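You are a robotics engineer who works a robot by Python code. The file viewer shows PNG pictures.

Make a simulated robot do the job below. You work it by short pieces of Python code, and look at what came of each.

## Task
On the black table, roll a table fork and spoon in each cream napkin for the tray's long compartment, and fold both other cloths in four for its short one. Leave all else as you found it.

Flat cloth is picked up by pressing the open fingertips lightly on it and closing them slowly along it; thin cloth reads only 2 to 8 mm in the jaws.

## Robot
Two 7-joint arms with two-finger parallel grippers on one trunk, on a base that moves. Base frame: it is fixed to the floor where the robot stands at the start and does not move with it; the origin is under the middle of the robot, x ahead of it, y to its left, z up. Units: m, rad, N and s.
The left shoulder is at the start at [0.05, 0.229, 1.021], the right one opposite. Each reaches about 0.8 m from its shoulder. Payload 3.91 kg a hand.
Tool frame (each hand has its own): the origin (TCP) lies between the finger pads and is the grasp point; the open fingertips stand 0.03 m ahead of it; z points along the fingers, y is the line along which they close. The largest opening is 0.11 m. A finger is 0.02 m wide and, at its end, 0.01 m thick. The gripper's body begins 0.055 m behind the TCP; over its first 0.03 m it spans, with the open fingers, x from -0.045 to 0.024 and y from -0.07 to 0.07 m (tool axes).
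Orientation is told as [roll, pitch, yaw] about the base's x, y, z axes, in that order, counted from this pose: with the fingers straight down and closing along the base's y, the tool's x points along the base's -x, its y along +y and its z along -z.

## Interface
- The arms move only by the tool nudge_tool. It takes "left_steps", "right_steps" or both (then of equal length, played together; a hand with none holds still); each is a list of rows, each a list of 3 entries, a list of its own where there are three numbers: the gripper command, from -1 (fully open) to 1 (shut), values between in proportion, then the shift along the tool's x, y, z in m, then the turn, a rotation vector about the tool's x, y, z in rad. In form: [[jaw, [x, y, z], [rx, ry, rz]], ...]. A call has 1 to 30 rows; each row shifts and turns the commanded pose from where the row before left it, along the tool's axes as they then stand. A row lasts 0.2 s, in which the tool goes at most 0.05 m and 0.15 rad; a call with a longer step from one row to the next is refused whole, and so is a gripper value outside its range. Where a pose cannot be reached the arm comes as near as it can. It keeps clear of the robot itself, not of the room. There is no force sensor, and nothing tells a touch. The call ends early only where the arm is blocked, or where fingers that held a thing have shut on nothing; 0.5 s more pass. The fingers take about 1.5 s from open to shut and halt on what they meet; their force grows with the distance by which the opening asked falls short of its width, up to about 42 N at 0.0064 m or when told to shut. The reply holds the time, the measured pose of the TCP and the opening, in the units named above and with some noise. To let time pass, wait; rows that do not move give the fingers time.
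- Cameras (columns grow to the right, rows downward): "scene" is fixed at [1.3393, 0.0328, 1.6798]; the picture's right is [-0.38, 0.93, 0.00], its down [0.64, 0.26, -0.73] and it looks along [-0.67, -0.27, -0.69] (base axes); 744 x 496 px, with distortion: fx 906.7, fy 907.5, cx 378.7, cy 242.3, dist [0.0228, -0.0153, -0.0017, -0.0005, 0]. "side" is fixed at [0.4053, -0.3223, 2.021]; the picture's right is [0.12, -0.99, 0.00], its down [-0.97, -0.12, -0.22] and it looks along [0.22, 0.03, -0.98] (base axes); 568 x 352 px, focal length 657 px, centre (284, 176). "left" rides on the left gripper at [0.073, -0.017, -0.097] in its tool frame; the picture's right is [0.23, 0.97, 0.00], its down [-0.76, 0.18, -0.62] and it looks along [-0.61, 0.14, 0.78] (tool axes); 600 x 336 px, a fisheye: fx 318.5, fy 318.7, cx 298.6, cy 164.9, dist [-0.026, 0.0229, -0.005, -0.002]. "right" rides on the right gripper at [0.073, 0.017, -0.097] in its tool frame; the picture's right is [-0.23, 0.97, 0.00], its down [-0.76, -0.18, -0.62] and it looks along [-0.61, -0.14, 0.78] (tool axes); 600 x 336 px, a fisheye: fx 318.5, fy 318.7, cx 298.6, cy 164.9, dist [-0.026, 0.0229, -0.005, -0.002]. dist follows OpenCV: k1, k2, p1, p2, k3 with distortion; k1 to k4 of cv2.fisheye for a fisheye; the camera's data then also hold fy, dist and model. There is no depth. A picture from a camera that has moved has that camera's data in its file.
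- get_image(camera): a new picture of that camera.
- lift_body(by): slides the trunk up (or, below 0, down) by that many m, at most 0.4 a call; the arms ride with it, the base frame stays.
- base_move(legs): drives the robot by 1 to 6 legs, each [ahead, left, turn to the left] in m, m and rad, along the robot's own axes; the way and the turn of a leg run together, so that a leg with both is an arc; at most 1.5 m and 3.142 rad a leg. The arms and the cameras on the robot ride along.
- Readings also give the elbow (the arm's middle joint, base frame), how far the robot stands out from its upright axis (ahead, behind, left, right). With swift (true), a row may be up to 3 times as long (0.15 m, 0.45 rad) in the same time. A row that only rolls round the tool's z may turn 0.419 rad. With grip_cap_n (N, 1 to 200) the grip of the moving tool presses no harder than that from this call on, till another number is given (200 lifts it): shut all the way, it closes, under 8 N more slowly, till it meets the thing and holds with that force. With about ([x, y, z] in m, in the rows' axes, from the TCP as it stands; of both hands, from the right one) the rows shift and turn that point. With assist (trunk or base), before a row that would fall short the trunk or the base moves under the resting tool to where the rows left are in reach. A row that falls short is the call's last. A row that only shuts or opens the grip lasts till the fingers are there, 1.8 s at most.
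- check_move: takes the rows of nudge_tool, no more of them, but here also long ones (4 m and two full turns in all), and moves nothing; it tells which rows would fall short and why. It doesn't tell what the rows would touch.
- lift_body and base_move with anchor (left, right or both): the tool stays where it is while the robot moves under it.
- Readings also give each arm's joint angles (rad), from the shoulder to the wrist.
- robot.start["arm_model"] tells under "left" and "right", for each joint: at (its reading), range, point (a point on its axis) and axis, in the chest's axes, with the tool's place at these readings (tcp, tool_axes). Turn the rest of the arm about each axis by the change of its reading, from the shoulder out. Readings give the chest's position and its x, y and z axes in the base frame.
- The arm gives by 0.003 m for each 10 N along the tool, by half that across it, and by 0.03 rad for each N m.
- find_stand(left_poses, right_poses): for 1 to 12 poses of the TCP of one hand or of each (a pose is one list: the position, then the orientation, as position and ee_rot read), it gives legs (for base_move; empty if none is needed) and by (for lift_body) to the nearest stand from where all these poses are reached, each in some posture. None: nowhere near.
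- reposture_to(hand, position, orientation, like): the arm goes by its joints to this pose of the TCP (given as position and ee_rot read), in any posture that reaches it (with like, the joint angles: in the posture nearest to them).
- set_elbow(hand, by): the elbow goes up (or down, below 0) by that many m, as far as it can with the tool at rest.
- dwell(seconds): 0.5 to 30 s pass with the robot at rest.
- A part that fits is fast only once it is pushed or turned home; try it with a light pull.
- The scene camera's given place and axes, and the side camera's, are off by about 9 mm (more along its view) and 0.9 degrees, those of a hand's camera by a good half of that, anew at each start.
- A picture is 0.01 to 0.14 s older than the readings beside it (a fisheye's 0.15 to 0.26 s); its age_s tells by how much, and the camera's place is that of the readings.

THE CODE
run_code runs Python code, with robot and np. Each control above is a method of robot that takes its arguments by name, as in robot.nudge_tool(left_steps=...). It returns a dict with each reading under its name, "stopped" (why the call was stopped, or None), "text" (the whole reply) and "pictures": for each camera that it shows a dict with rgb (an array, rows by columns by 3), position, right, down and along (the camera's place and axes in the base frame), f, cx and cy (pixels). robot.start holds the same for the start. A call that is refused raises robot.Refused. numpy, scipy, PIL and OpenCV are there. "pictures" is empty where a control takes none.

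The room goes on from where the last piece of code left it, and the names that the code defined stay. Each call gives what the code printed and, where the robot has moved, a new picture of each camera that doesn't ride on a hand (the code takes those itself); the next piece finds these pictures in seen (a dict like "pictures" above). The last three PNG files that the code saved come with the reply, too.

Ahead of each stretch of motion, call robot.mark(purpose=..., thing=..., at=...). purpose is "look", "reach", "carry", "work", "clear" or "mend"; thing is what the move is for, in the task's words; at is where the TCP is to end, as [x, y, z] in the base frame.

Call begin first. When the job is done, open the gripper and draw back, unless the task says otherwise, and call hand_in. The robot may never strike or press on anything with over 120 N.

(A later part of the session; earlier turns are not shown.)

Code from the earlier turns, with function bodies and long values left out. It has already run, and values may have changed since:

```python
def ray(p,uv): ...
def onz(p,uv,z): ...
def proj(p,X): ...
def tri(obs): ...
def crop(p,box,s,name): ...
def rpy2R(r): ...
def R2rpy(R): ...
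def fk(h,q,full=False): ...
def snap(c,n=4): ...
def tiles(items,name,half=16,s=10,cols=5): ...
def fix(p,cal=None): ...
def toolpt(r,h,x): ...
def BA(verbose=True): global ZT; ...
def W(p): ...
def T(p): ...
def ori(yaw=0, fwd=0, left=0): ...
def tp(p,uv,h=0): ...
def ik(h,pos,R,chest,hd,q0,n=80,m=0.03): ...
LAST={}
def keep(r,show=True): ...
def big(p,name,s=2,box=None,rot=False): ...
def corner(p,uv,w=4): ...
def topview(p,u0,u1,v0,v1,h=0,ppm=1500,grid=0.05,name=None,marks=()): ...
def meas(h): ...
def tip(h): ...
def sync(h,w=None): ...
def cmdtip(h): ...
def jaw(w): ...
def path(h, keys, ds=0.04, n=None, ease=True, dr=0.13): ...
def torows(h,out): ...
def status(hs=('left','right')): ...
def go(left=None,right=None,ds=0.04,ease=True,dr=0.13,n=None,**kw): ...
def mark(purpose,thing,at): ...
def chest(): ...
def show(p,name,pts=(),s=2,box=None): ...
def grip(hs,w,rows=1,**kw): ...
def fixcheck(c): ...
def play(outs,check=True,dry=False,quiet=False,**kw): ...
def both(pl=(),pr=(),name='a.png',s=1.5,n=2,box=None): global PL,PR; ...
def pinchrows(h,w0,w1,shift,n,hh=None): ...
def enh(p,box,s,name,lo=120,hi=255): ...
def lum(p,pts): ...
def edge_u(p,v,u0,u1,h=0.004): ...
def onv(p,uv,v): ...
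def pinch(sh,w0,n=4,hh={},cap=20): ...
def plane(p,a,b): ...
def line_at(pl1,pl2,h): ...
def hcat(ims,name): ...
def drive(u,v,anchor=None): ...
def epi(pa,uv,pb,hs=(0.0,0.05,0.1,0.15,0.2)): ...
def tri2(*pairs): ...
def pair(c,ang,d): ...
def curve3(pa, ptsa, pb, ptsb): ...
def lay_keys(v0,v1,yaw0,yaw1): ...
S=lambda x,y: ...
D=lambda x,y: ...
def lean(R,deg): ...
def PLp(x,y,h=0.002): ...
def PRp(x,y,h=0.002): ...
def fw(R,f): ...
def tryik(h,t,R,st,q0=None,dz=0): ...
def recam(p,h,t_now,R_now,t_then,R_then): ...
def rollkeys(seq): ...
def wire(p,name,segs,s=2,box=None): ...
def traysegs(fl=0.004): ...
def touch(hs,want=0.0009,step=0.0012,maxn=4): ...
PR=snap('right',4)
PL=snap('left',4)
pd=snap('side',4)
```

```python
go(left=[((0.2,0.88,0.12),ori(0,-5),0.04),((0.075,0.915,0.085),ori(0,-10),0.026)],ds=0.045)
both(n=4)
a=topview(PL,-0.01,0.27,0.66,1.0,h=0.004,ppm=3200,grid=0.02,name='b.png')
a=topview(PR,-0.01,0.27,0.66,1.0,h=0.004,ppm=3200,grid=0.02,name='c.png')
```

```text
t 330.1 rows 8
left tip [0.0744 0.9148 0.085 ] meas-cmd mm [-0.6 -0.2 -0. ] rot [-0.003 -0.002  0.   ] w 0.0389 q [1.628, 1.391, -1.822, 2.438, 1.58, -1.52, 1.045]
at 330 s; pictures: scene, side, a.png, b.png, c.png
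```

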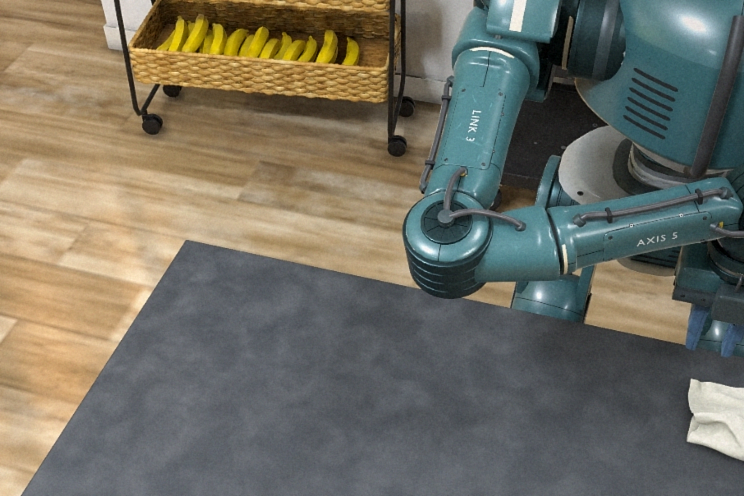

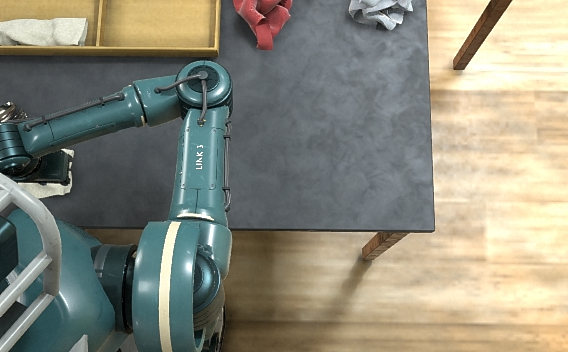

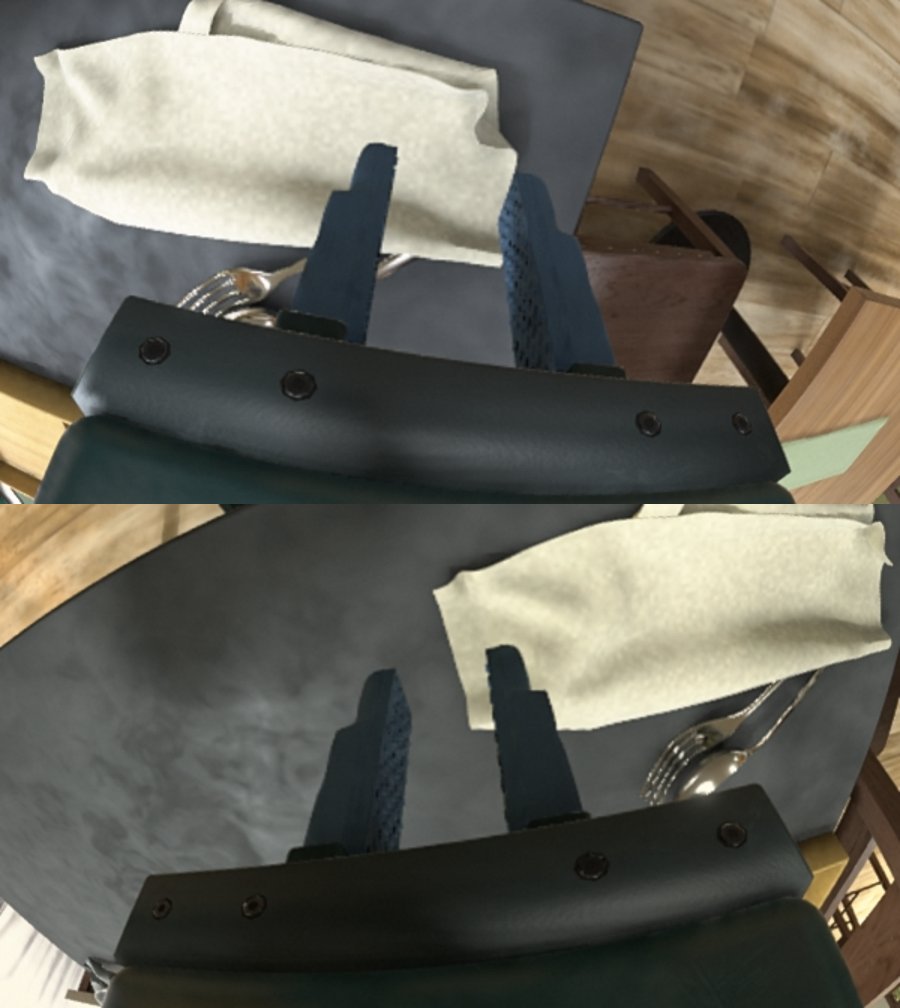

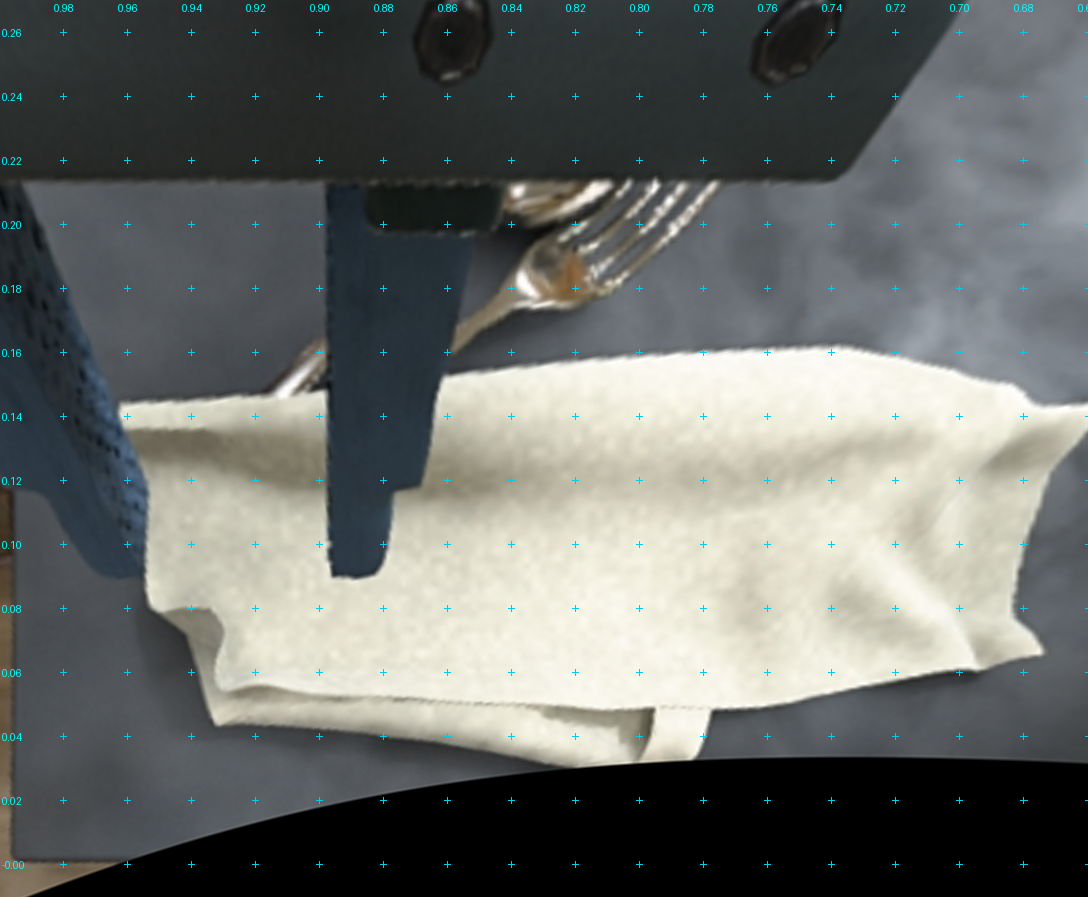

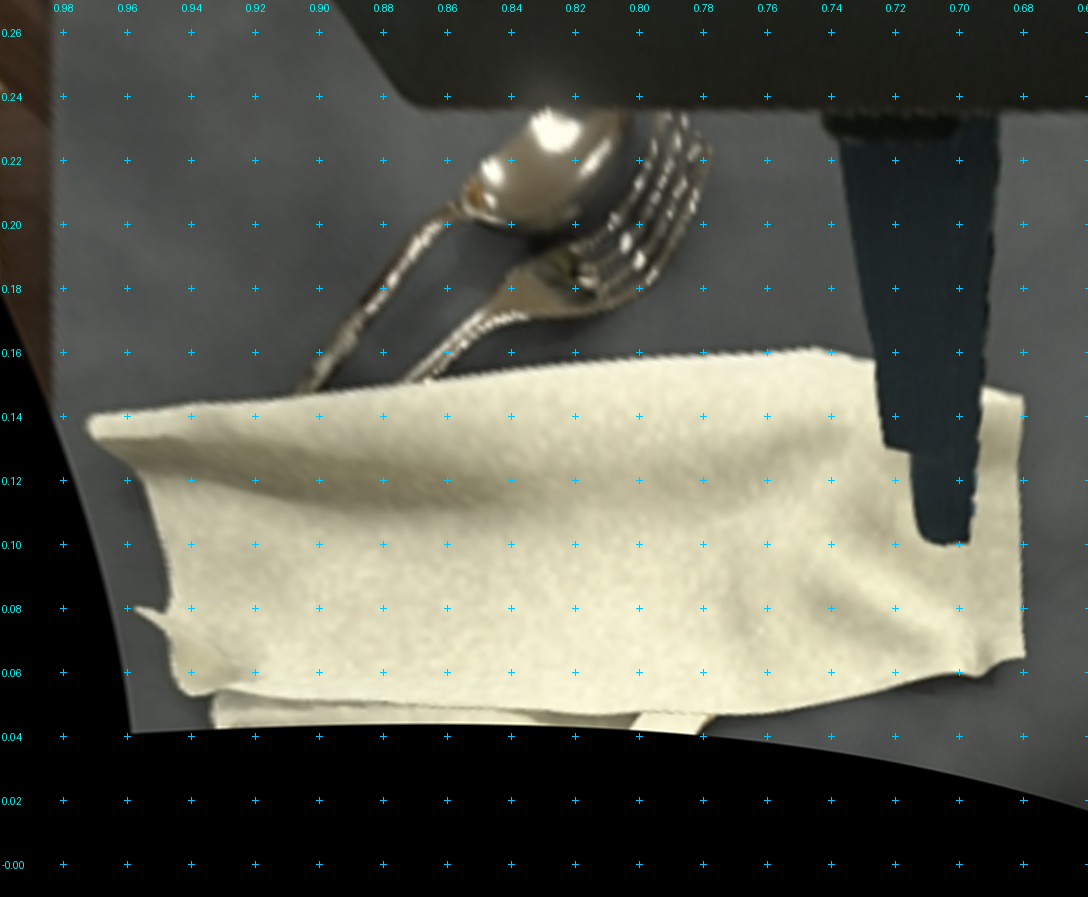

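```python
PL=snap('left',8); PR=snap('right',8)
show(PL,'a.png',s=10,box=(280,30,370,130)); show(PR,'b.png',s=12,box=(540,0,600,70))
ps=snap('scene',6); show(ps,'c.png',s=10,box=(670,365,744,465))
```

```text
at 330 s; pictures: a.png, b.png, c.png
```

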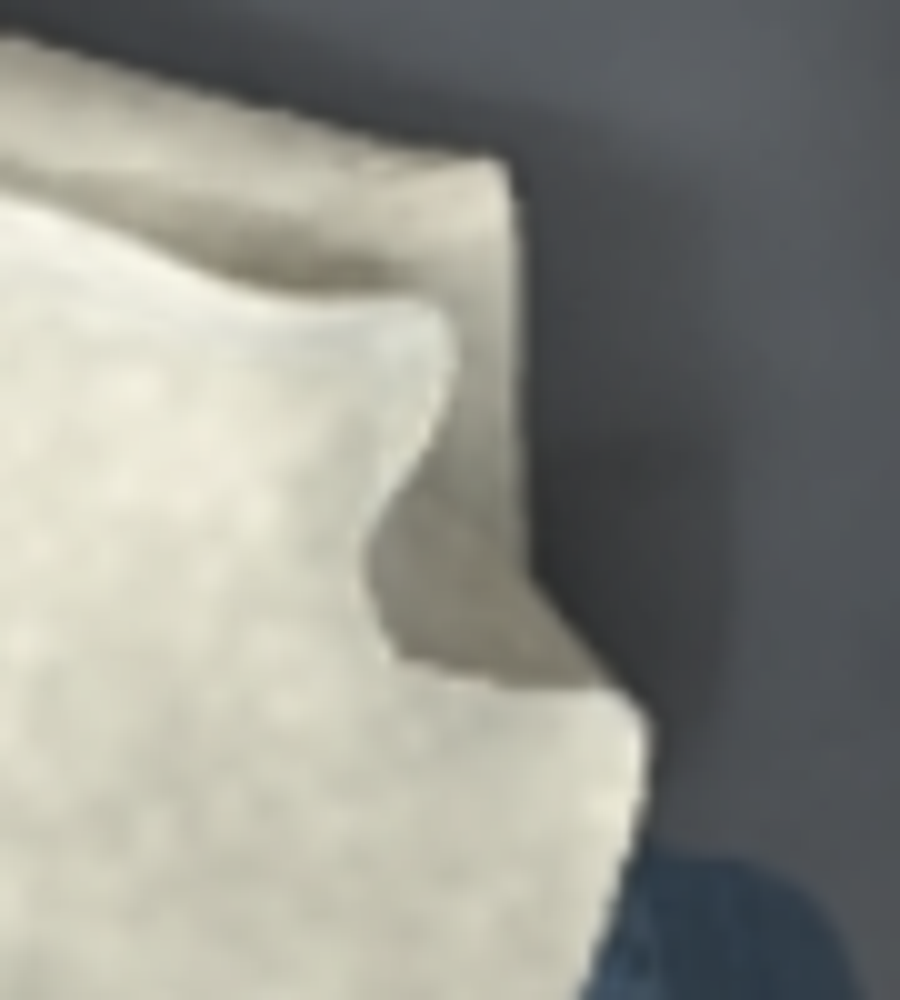

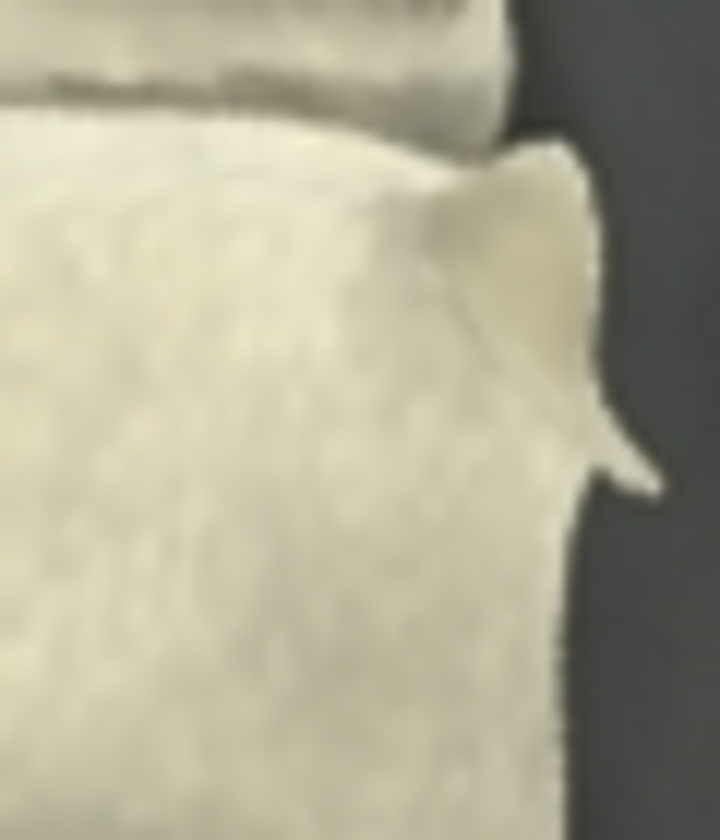

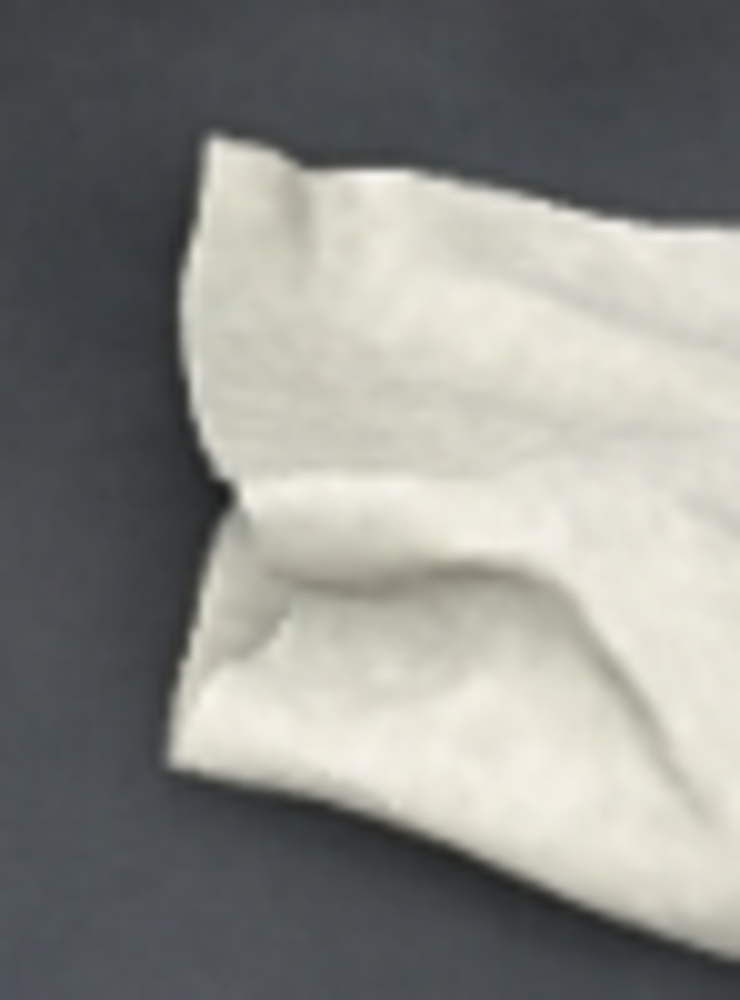

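```python
A=lambda x,y:(280+x/10,30+y/10); B=lambda x,y:(540+x/12,y/12)
print('tip',tri2((PL,A(435,308)),(PR,B(562,146))))
print('tip2',tri2((PL,A(640,708)),(PR,B(660,488))))
print('lower fold corner',tri2((PL,A(500,162)),(PR,B(505,5))))
print('edge'); curve3(PL,[A(20,195),A(150,255),A(260,295),A(380,298)],PR,[B(0,105),B(200,115),B(330,132),B(470,165),B(520,152),B(562,146)])
print('side'); curve3(PL,[A(450,370),A(410,470),A(365,570),A(395,655),A(520,688)],PR,[B(562,146),B(595,210),B(595,330),B(600,410),B(660,488)])
print('right corner',tri2((PR,(435/1.5,(589-504)/1.5)),(ps,(670+21.2,365+13.5))), tri2((PL,(35/1.5,57/1.5)),(PR,(435/1.5,(589-504)/1.5))))
print(PRp(435,589),PRp(470,570),PRp(500,562),PRp(540,540))
```

```text
tip (array([0.0519, 0.9296, 0.0144]), [0.0014, 0.0014])
tip2 (array([0.0782, 0.9514, 0.0099]), [0.0001, 0.0001])
lower fold corner (array([0.0432, 0.9328, 0.0046]), [0.0003, 0.0003])
edge
[ 0.055   0.9017 -0.0082] 0.0
[ 0.0605  0.9131 -0.0295] 0.0
[ 0.0634  0.9234 -0.0401] 0.0
[ 0.0573  0.9294 -0.0122] 0.0
side
[0.0566 0.9309 0.0174] 0.0
[0.0634 0.9297 0.0197] 0.0
[0.0689 0.9273 0.0272] 0.0
[0.0726 0.9307 0.0271] 0.0014
[0.0755 0.9409 0.0185] 0.001
right corner (array([0.0624, 0.6832, 0.0117]), [0.0012, 0.0012]) (array([0.0639, 0.6816, 0.0094]), [0.0009, 0.0009])
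[0.0654 0.681  0.002 ] [0.0599 0.6987 0.002 ] [0.0589 0.7128 0.002 ] [0.0519 0.7326 0.002 ]
at 330 s; pictures: none, as the robot has not moved
```

```python
L=[((0.063,0.924,0.045),ori(0,-10),0.03),((0.060,0.925,0.0138),ori(0,-10),0.03)]
Rr=[((0.06,0.697,0.035),ori(9),0.026),((0.058,0.699,0.0040),ori(11),0.026)]
go(left=L,right=Rr,ds=0.025)
both(name='b.png')
```

```text
t 332.1 rows 5
left tip [0.0592 0.9248 0.0135] meas-cmd mm [-0.8 -0.2 -0.3] rot [-0.002 -0.004 -0.   ] w 0.0281 q [1.496, 1.391, -2.0, 2.398, 1.333, -1.333, 1.035]
right tip [0.0579 0.6999 0.0049] meas-cmd mm [-0.1  0.9  0.9] rot [ 0.003  0.001 -0.   ] w 0.0257 q [1.19, 0.026, -1.716, 1.979, 1.161, -1.583, 1.782]
at 332 s; pictures: scene, side, b.png
```

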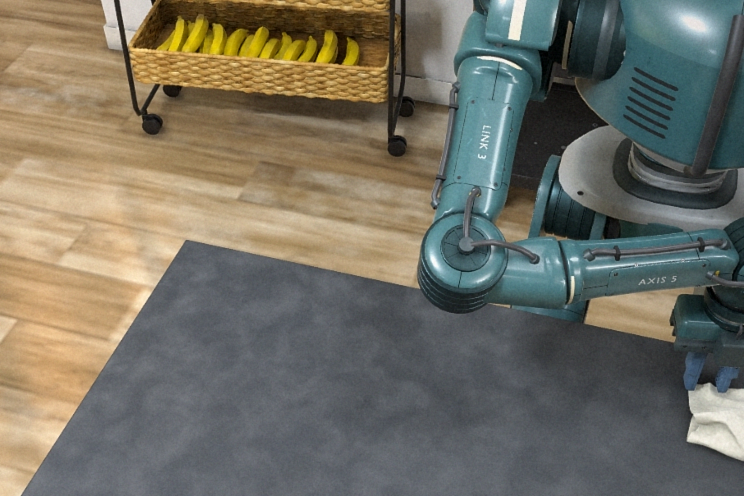

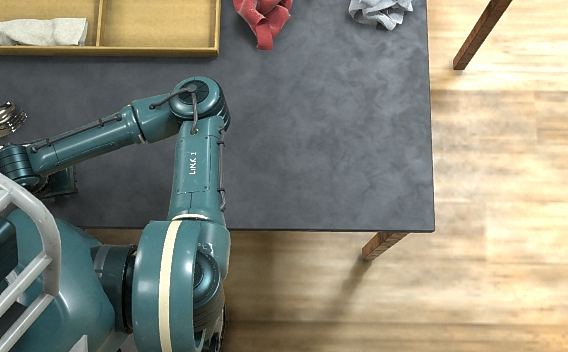

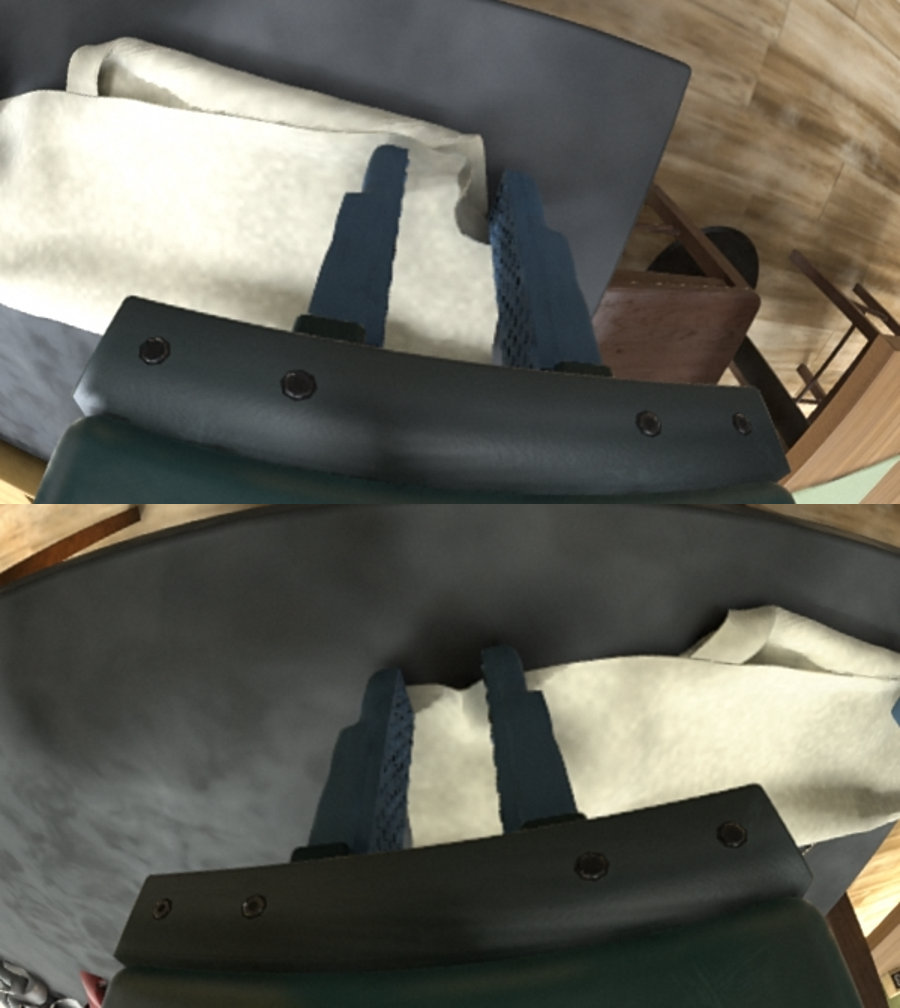

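```python
pinch({'left':(0,-0.003,0),'right':(-0.002,0.010,0)},{'left':0.028,'right':0.026})
print(LAST['left_grip_width'],LAST['right_grip_width'])
mark('carry','second cream napkin',(0.28,0.70,0.31))
go(left=[((0.085,0.92,0.07),ori(0,-14),None)],right=[((0.085,0.703,0.065),ori(3,-8),None)],ds=0.025)
both(name='b.png')
```

```text
t 333.6 rows 5
left tip [0.0597 0.9219 0.0138] meas-cmd mm [-0.3 -0.1 -0. ] rot [ 0.    -0.004  0.001] w 0.0017 q [1.494, 1.381, -1.997, 2.4, 1.333, -1.333, 1.049]
right tip [0.0555 0.7103 0.0047] meas-cmd mm [-0.5  1.3  0.7] rot [ 0.003 -0.004  0.002] w 0.002 q [1.185, -0.01, -1.716, 1.95, 1.157, -1.588, 1.787]
0.0017 0.002
t 335.0 rows 4
left tip [0.0849 0.919  0.0704] meas-cmd mm [-0.1 -1.   0.4] rot [-0.    -0.    -0.003] w 0.0017 q [1.609, 1.328, -1.864, 2.332, 1.607, -1.511, 0.993]
right tip [0.0851 0.7042 0.065 ] meas-cmd mm [0.1 1.2 0. ] rot [0.004 0.001 0.   ] w 0.002 q [1.241, 0.049, -1.511, 1.888, 1.405, -1.674, 1.768]
at 335 s; pictures: scene, side, b.png
```

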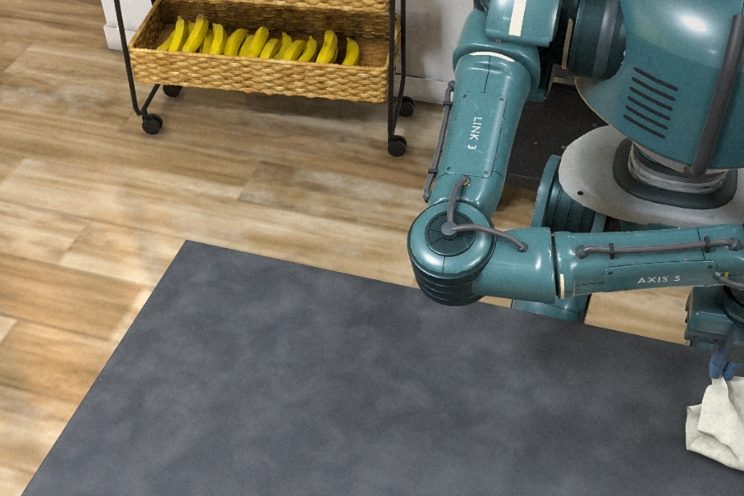

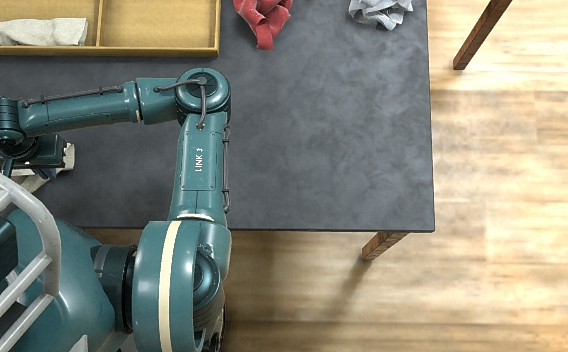

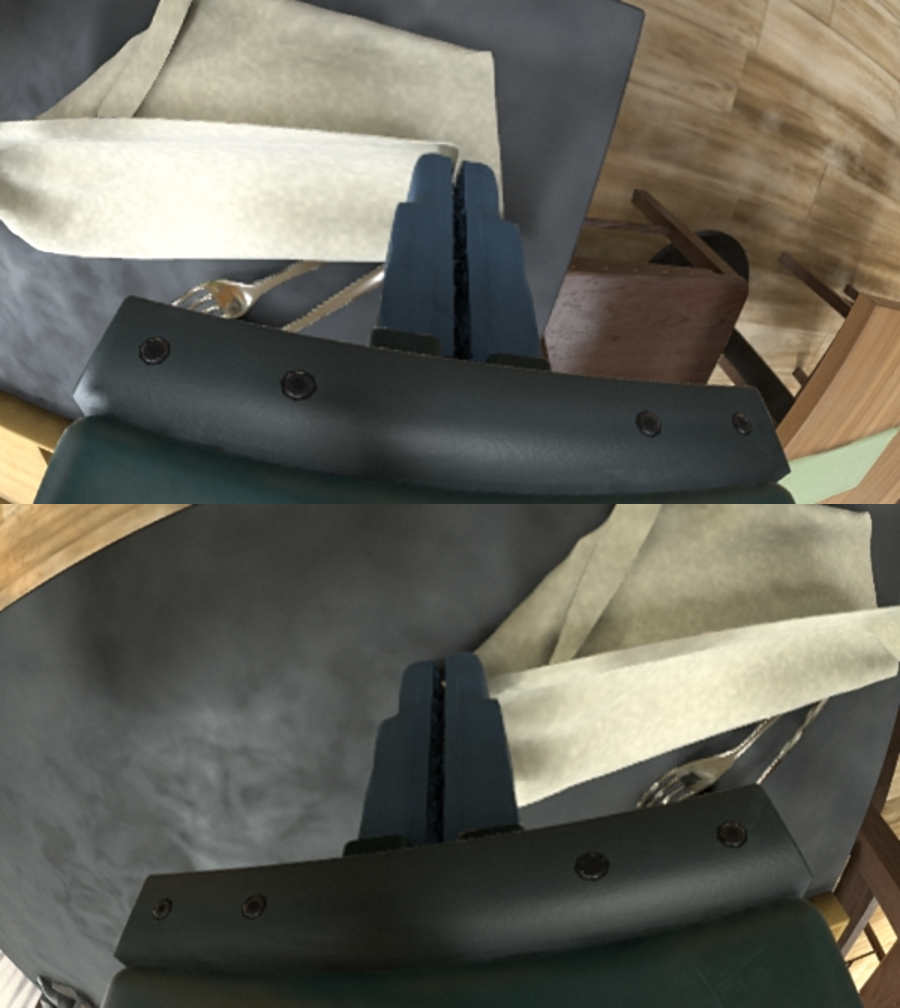

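```python
seq=[(0.115,0.70,0.18,-14),(0.14,0.66,0.30,-10),(0.20,0.54,0.325,0),(0.285,0.49,0.315,10)]
Rr=[((u,v,h),ori(0,f),None) for u,v,h,f in seq]
L=[((u,v+0.217,h+0.003),ori(0,f),None) for u,v,h,f in seq]
go(left=L,right=Rr,ds=0.04)
both(name='b.png')
ps=snap('scene',3); show(ps,'scene.png',s=3,box=(380,180,744,496))
```

```text
t 338.2 rows 14
left tip [0.2835 0.7053 0.3192] meas-cmd mm [-1.5 -1.7  1.2] rot [-0.003  0.006  0.003] w 0.0017 q [2.061, 0.443, -1.599, 1.634, 1.869, -1.66, 1.208]
right tip [0.2839 0.4896 0.3146] meas-cmd mm [-1.1 -0.4 -0.4] rot [-0.002  0.004 -0.001] w 0.002 q [1.96, 0.642, -1.482, 1.731, 1.782, -1.759, 1.114]
at 341 s; pictures: scene, side, b.png, scene.png
```

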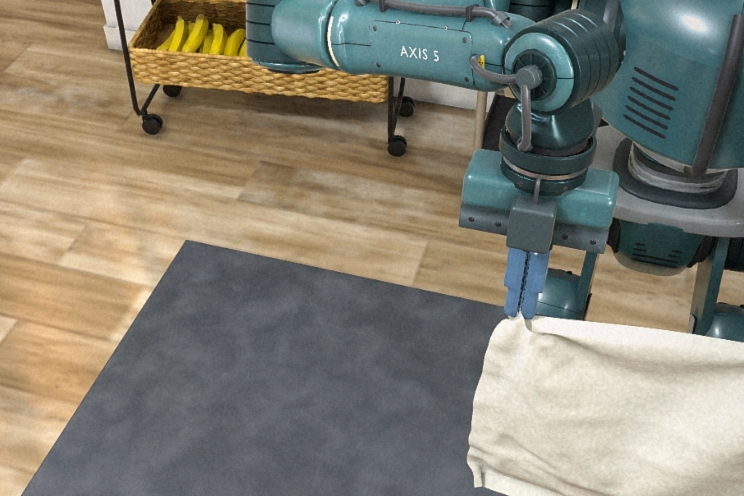

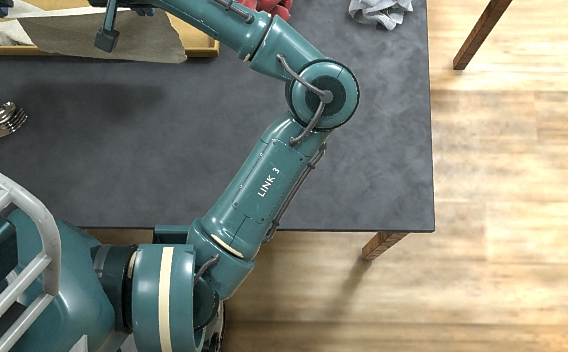

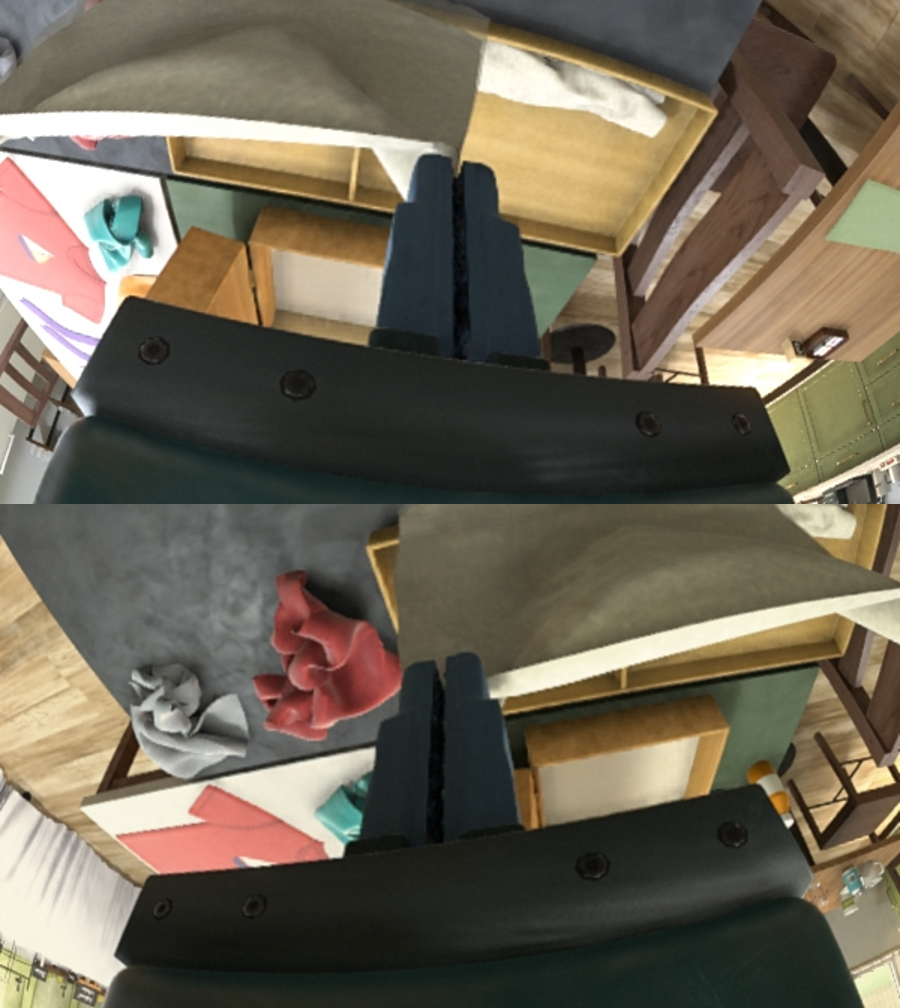

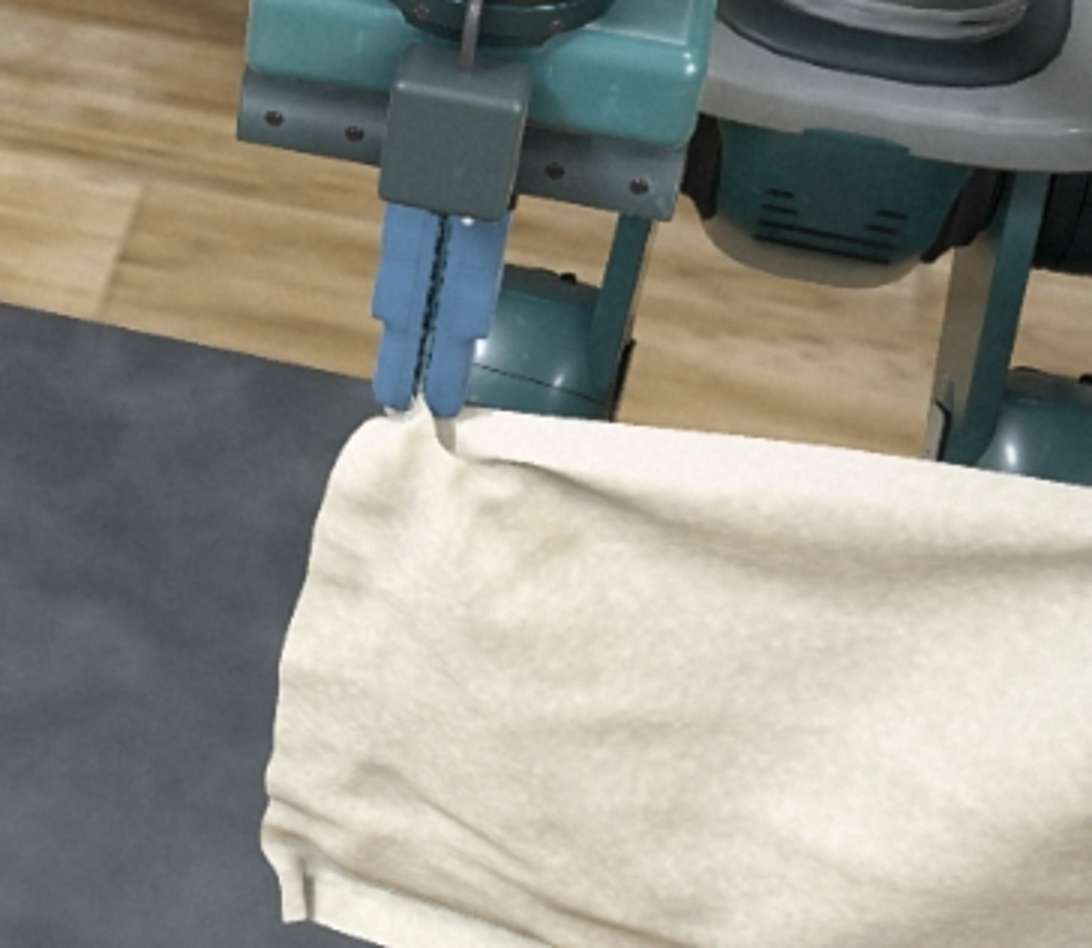

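```python
prof=[(0.288,0.262,10),(0.228,0.205,4),(0.155,0.13,-5),(0.092,0.06,-14),(0.053,0.02,-20),(0.04,0.0105,-22)]
L=[((u,0.707,h+0.003),ori(0,f*0.7 if f<0 else f),None) for u,h,f in prof]
Rr=[((u,0.49,h+0.001),ori(0,f),None) for u,h,f in prof]
c=go(left=L,right=Rr,ds=0.03,dry=True)
if fixcheck(c):
    mark('carry','second cream napkin',(0.04,0.707,0.0135))
    go(left=L,right=Rr,ds=0.03)
    both(name='b.png')
    ps=snap('scene',3); show(ps,'scene.png',s=3,box=(380,240,744,496))
    pd=snap('side',4); b=topview(pd,0.0,0.36,0.40,0.84,h=0.002,ppm=2400,grid=0.02,name='c.png')
```

```text
15 every row is in reach
t 344.3 rows 15
left tip [0.0412 0.7061 0.0142] meas-cmd mm [ 1.2 -0.9  0.7] rot [ 0.    -0.007  0.006] w 0.0017 q [1.508, 0.473, -1.969, 2.255, 1.515, -1.22, 1.766]
right tip [0.0396 0.49   0.0114] meas-cmd mm [-0.4 -0.  -0.1] rot [ 0.006  0.    -0.001] w 0.002 q [1.363, 0.785, -1.859, 2.271, 1.562, -1.363, 1.463]
at 344 s; pictures: scene, side, b.png, scene.png, c.png
```

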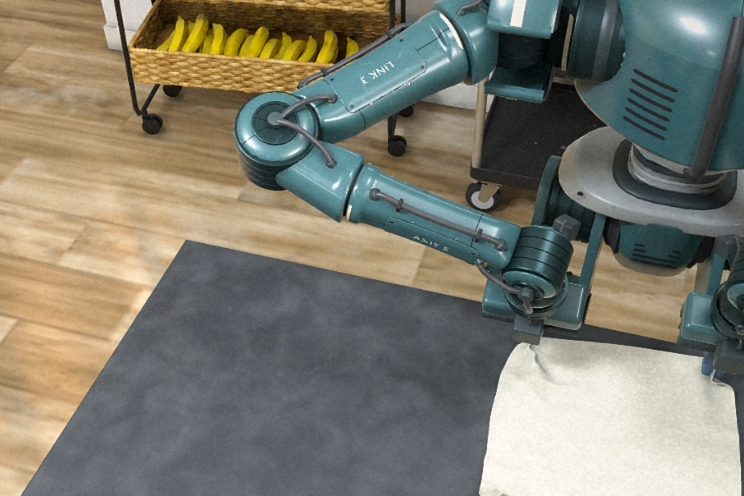

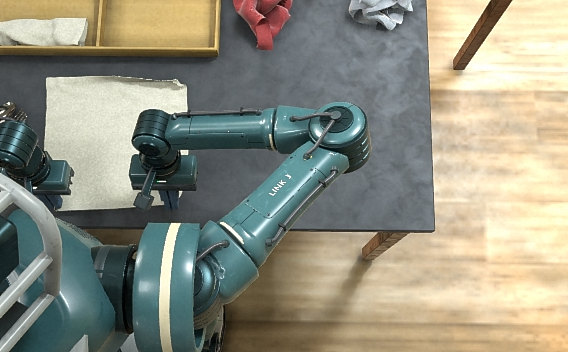

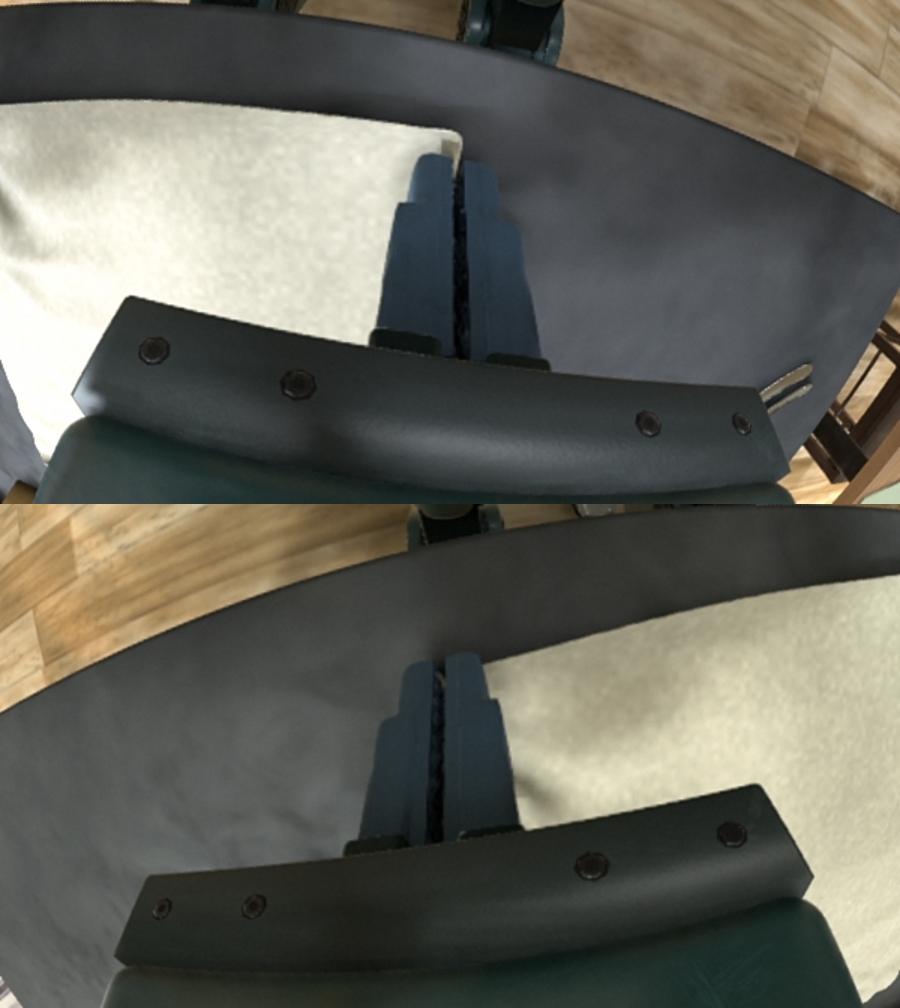

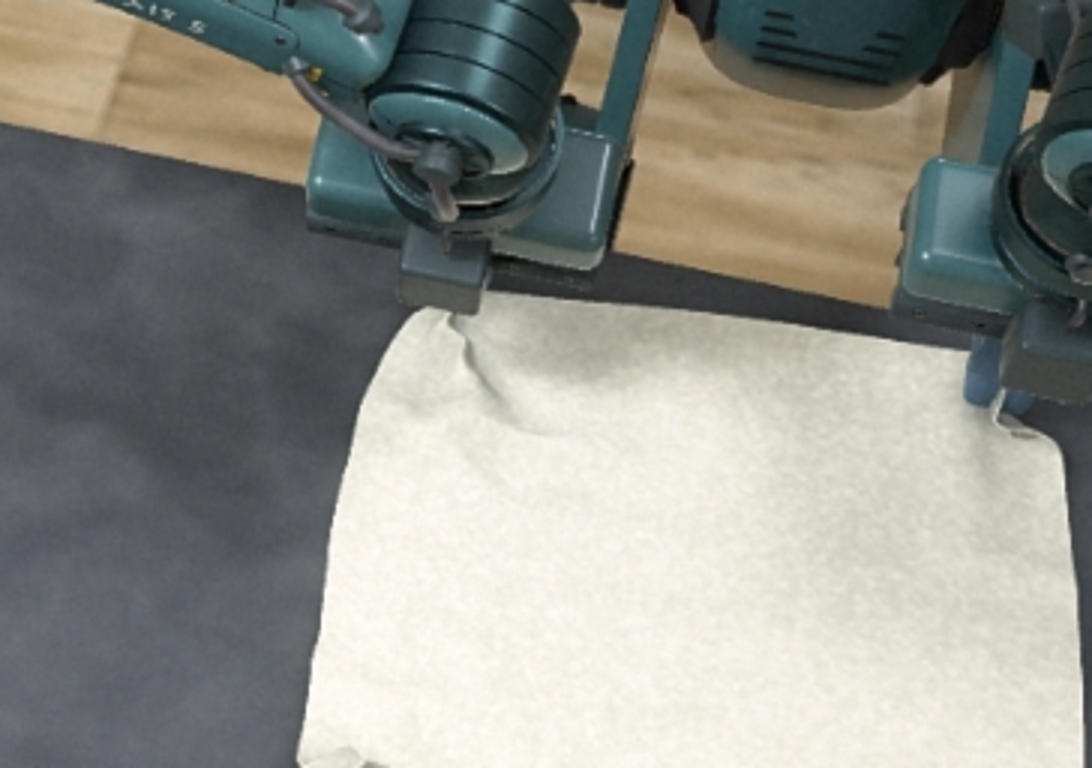

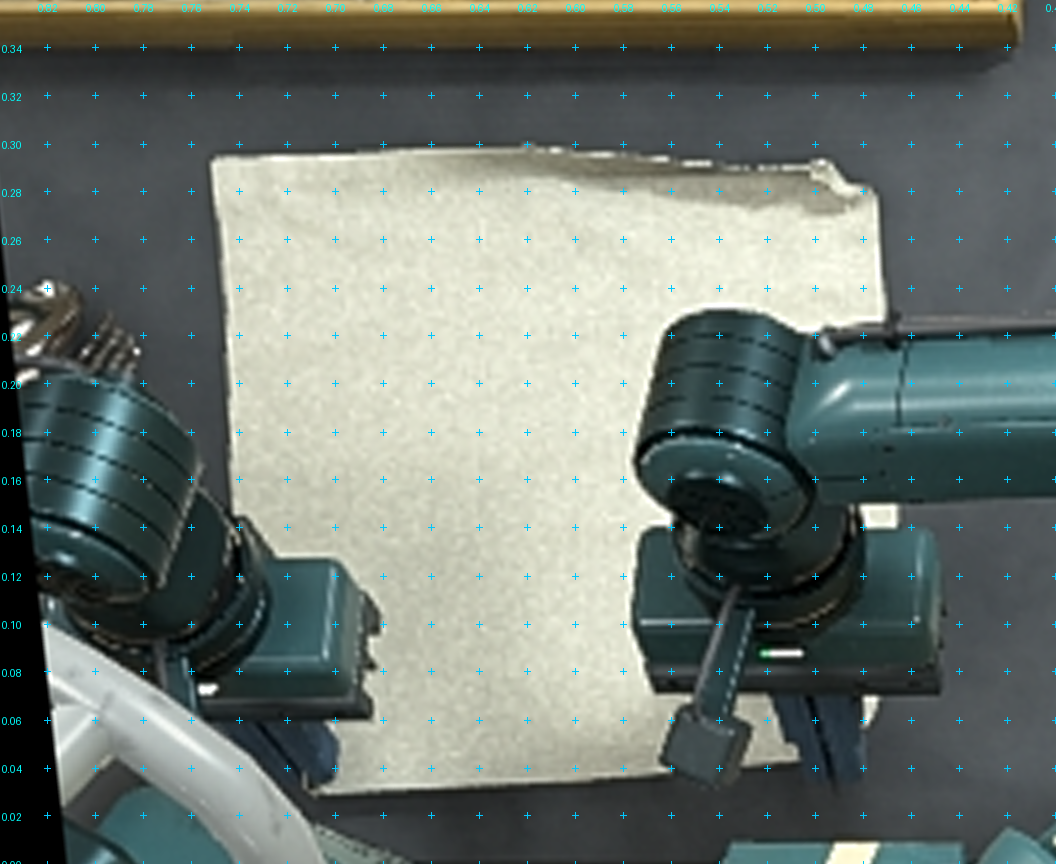

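```python
mark('clear','second cream napkin',(0.04,0.718,0.011))
go(left=[((0.04,0.719,0.0105),None,0.024)],right=[((0.04,0.482,0.0105),None,0.022)],n=3)
mark('reach','table fork',(0.16,0.862,0.004))
L=[((0.05,0.728,0.045),ori(-5,-14),0.024),((0.115,0.81,0.075),ori(-32,-6),0.024),((0.158,0.864,0.06),ori(-52,0),0.024)]
Rr=[((0.052,0.48,0.045),ori(0,-20),0.026),((0.17,0.45,0.08),ori(0,-8),0.026),((0.27,0.43,0.075),ori(0,0),0.026)]
go(left=L,right=Rr,ds=0.04)
both(name='b.png',n=4)
a=topview(PL,0.06,0.27,0.74,0.99,h=0.01,ppm=4200,grid=0.02,name='a.png')
pd=snap('side',4); b=topview(pd,0.0,0.36,0.40,0.84,h=0.002,ppm=2400,grid=0.02,name='c.png')
```

```text
t 345.3 rows 3
left tip [0.0392 0.7185 0.0104] meas-cmd mm [-0.8 -0.5 -0.1] rot [-0.002  0.    -0.002] w 0.0238 q [1.503, 0.515, -1.988, 2.272, 1.499, -1.215, 1.737]
right tip [0.0396 0.4825 0.0103] meas-cmd mm [-0.4  0.5 -0.2] rot [ 0.002  0.    -0.001] w 0.0221 q [1.363, 0.81, -1.864, 2.278, 1.557, -1.367, 1.447]
t 347.8 rows 9
left tip [0.1572 0.8647 0.0598] meas-cmd mm [-0.8  0.7 -0.2] rot [-0.    -0.003  0.002] w 0.0238 q [1.721, 1.08, -1.997, 2.281, 1.429, -1.302, 0.302]
right tip [0.2698 0.4297 0.0746] meas-cmd mm [-0.2 -0.3 -0.4] rot [ 0.002  0.002 -0.001] w 0.0261 q [1.569, 0.827, -1.733, 1.836, 1.529, -1.412, 1.009]
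at 348 s; pictures: scene, side, b.png, a.png, c.png
```

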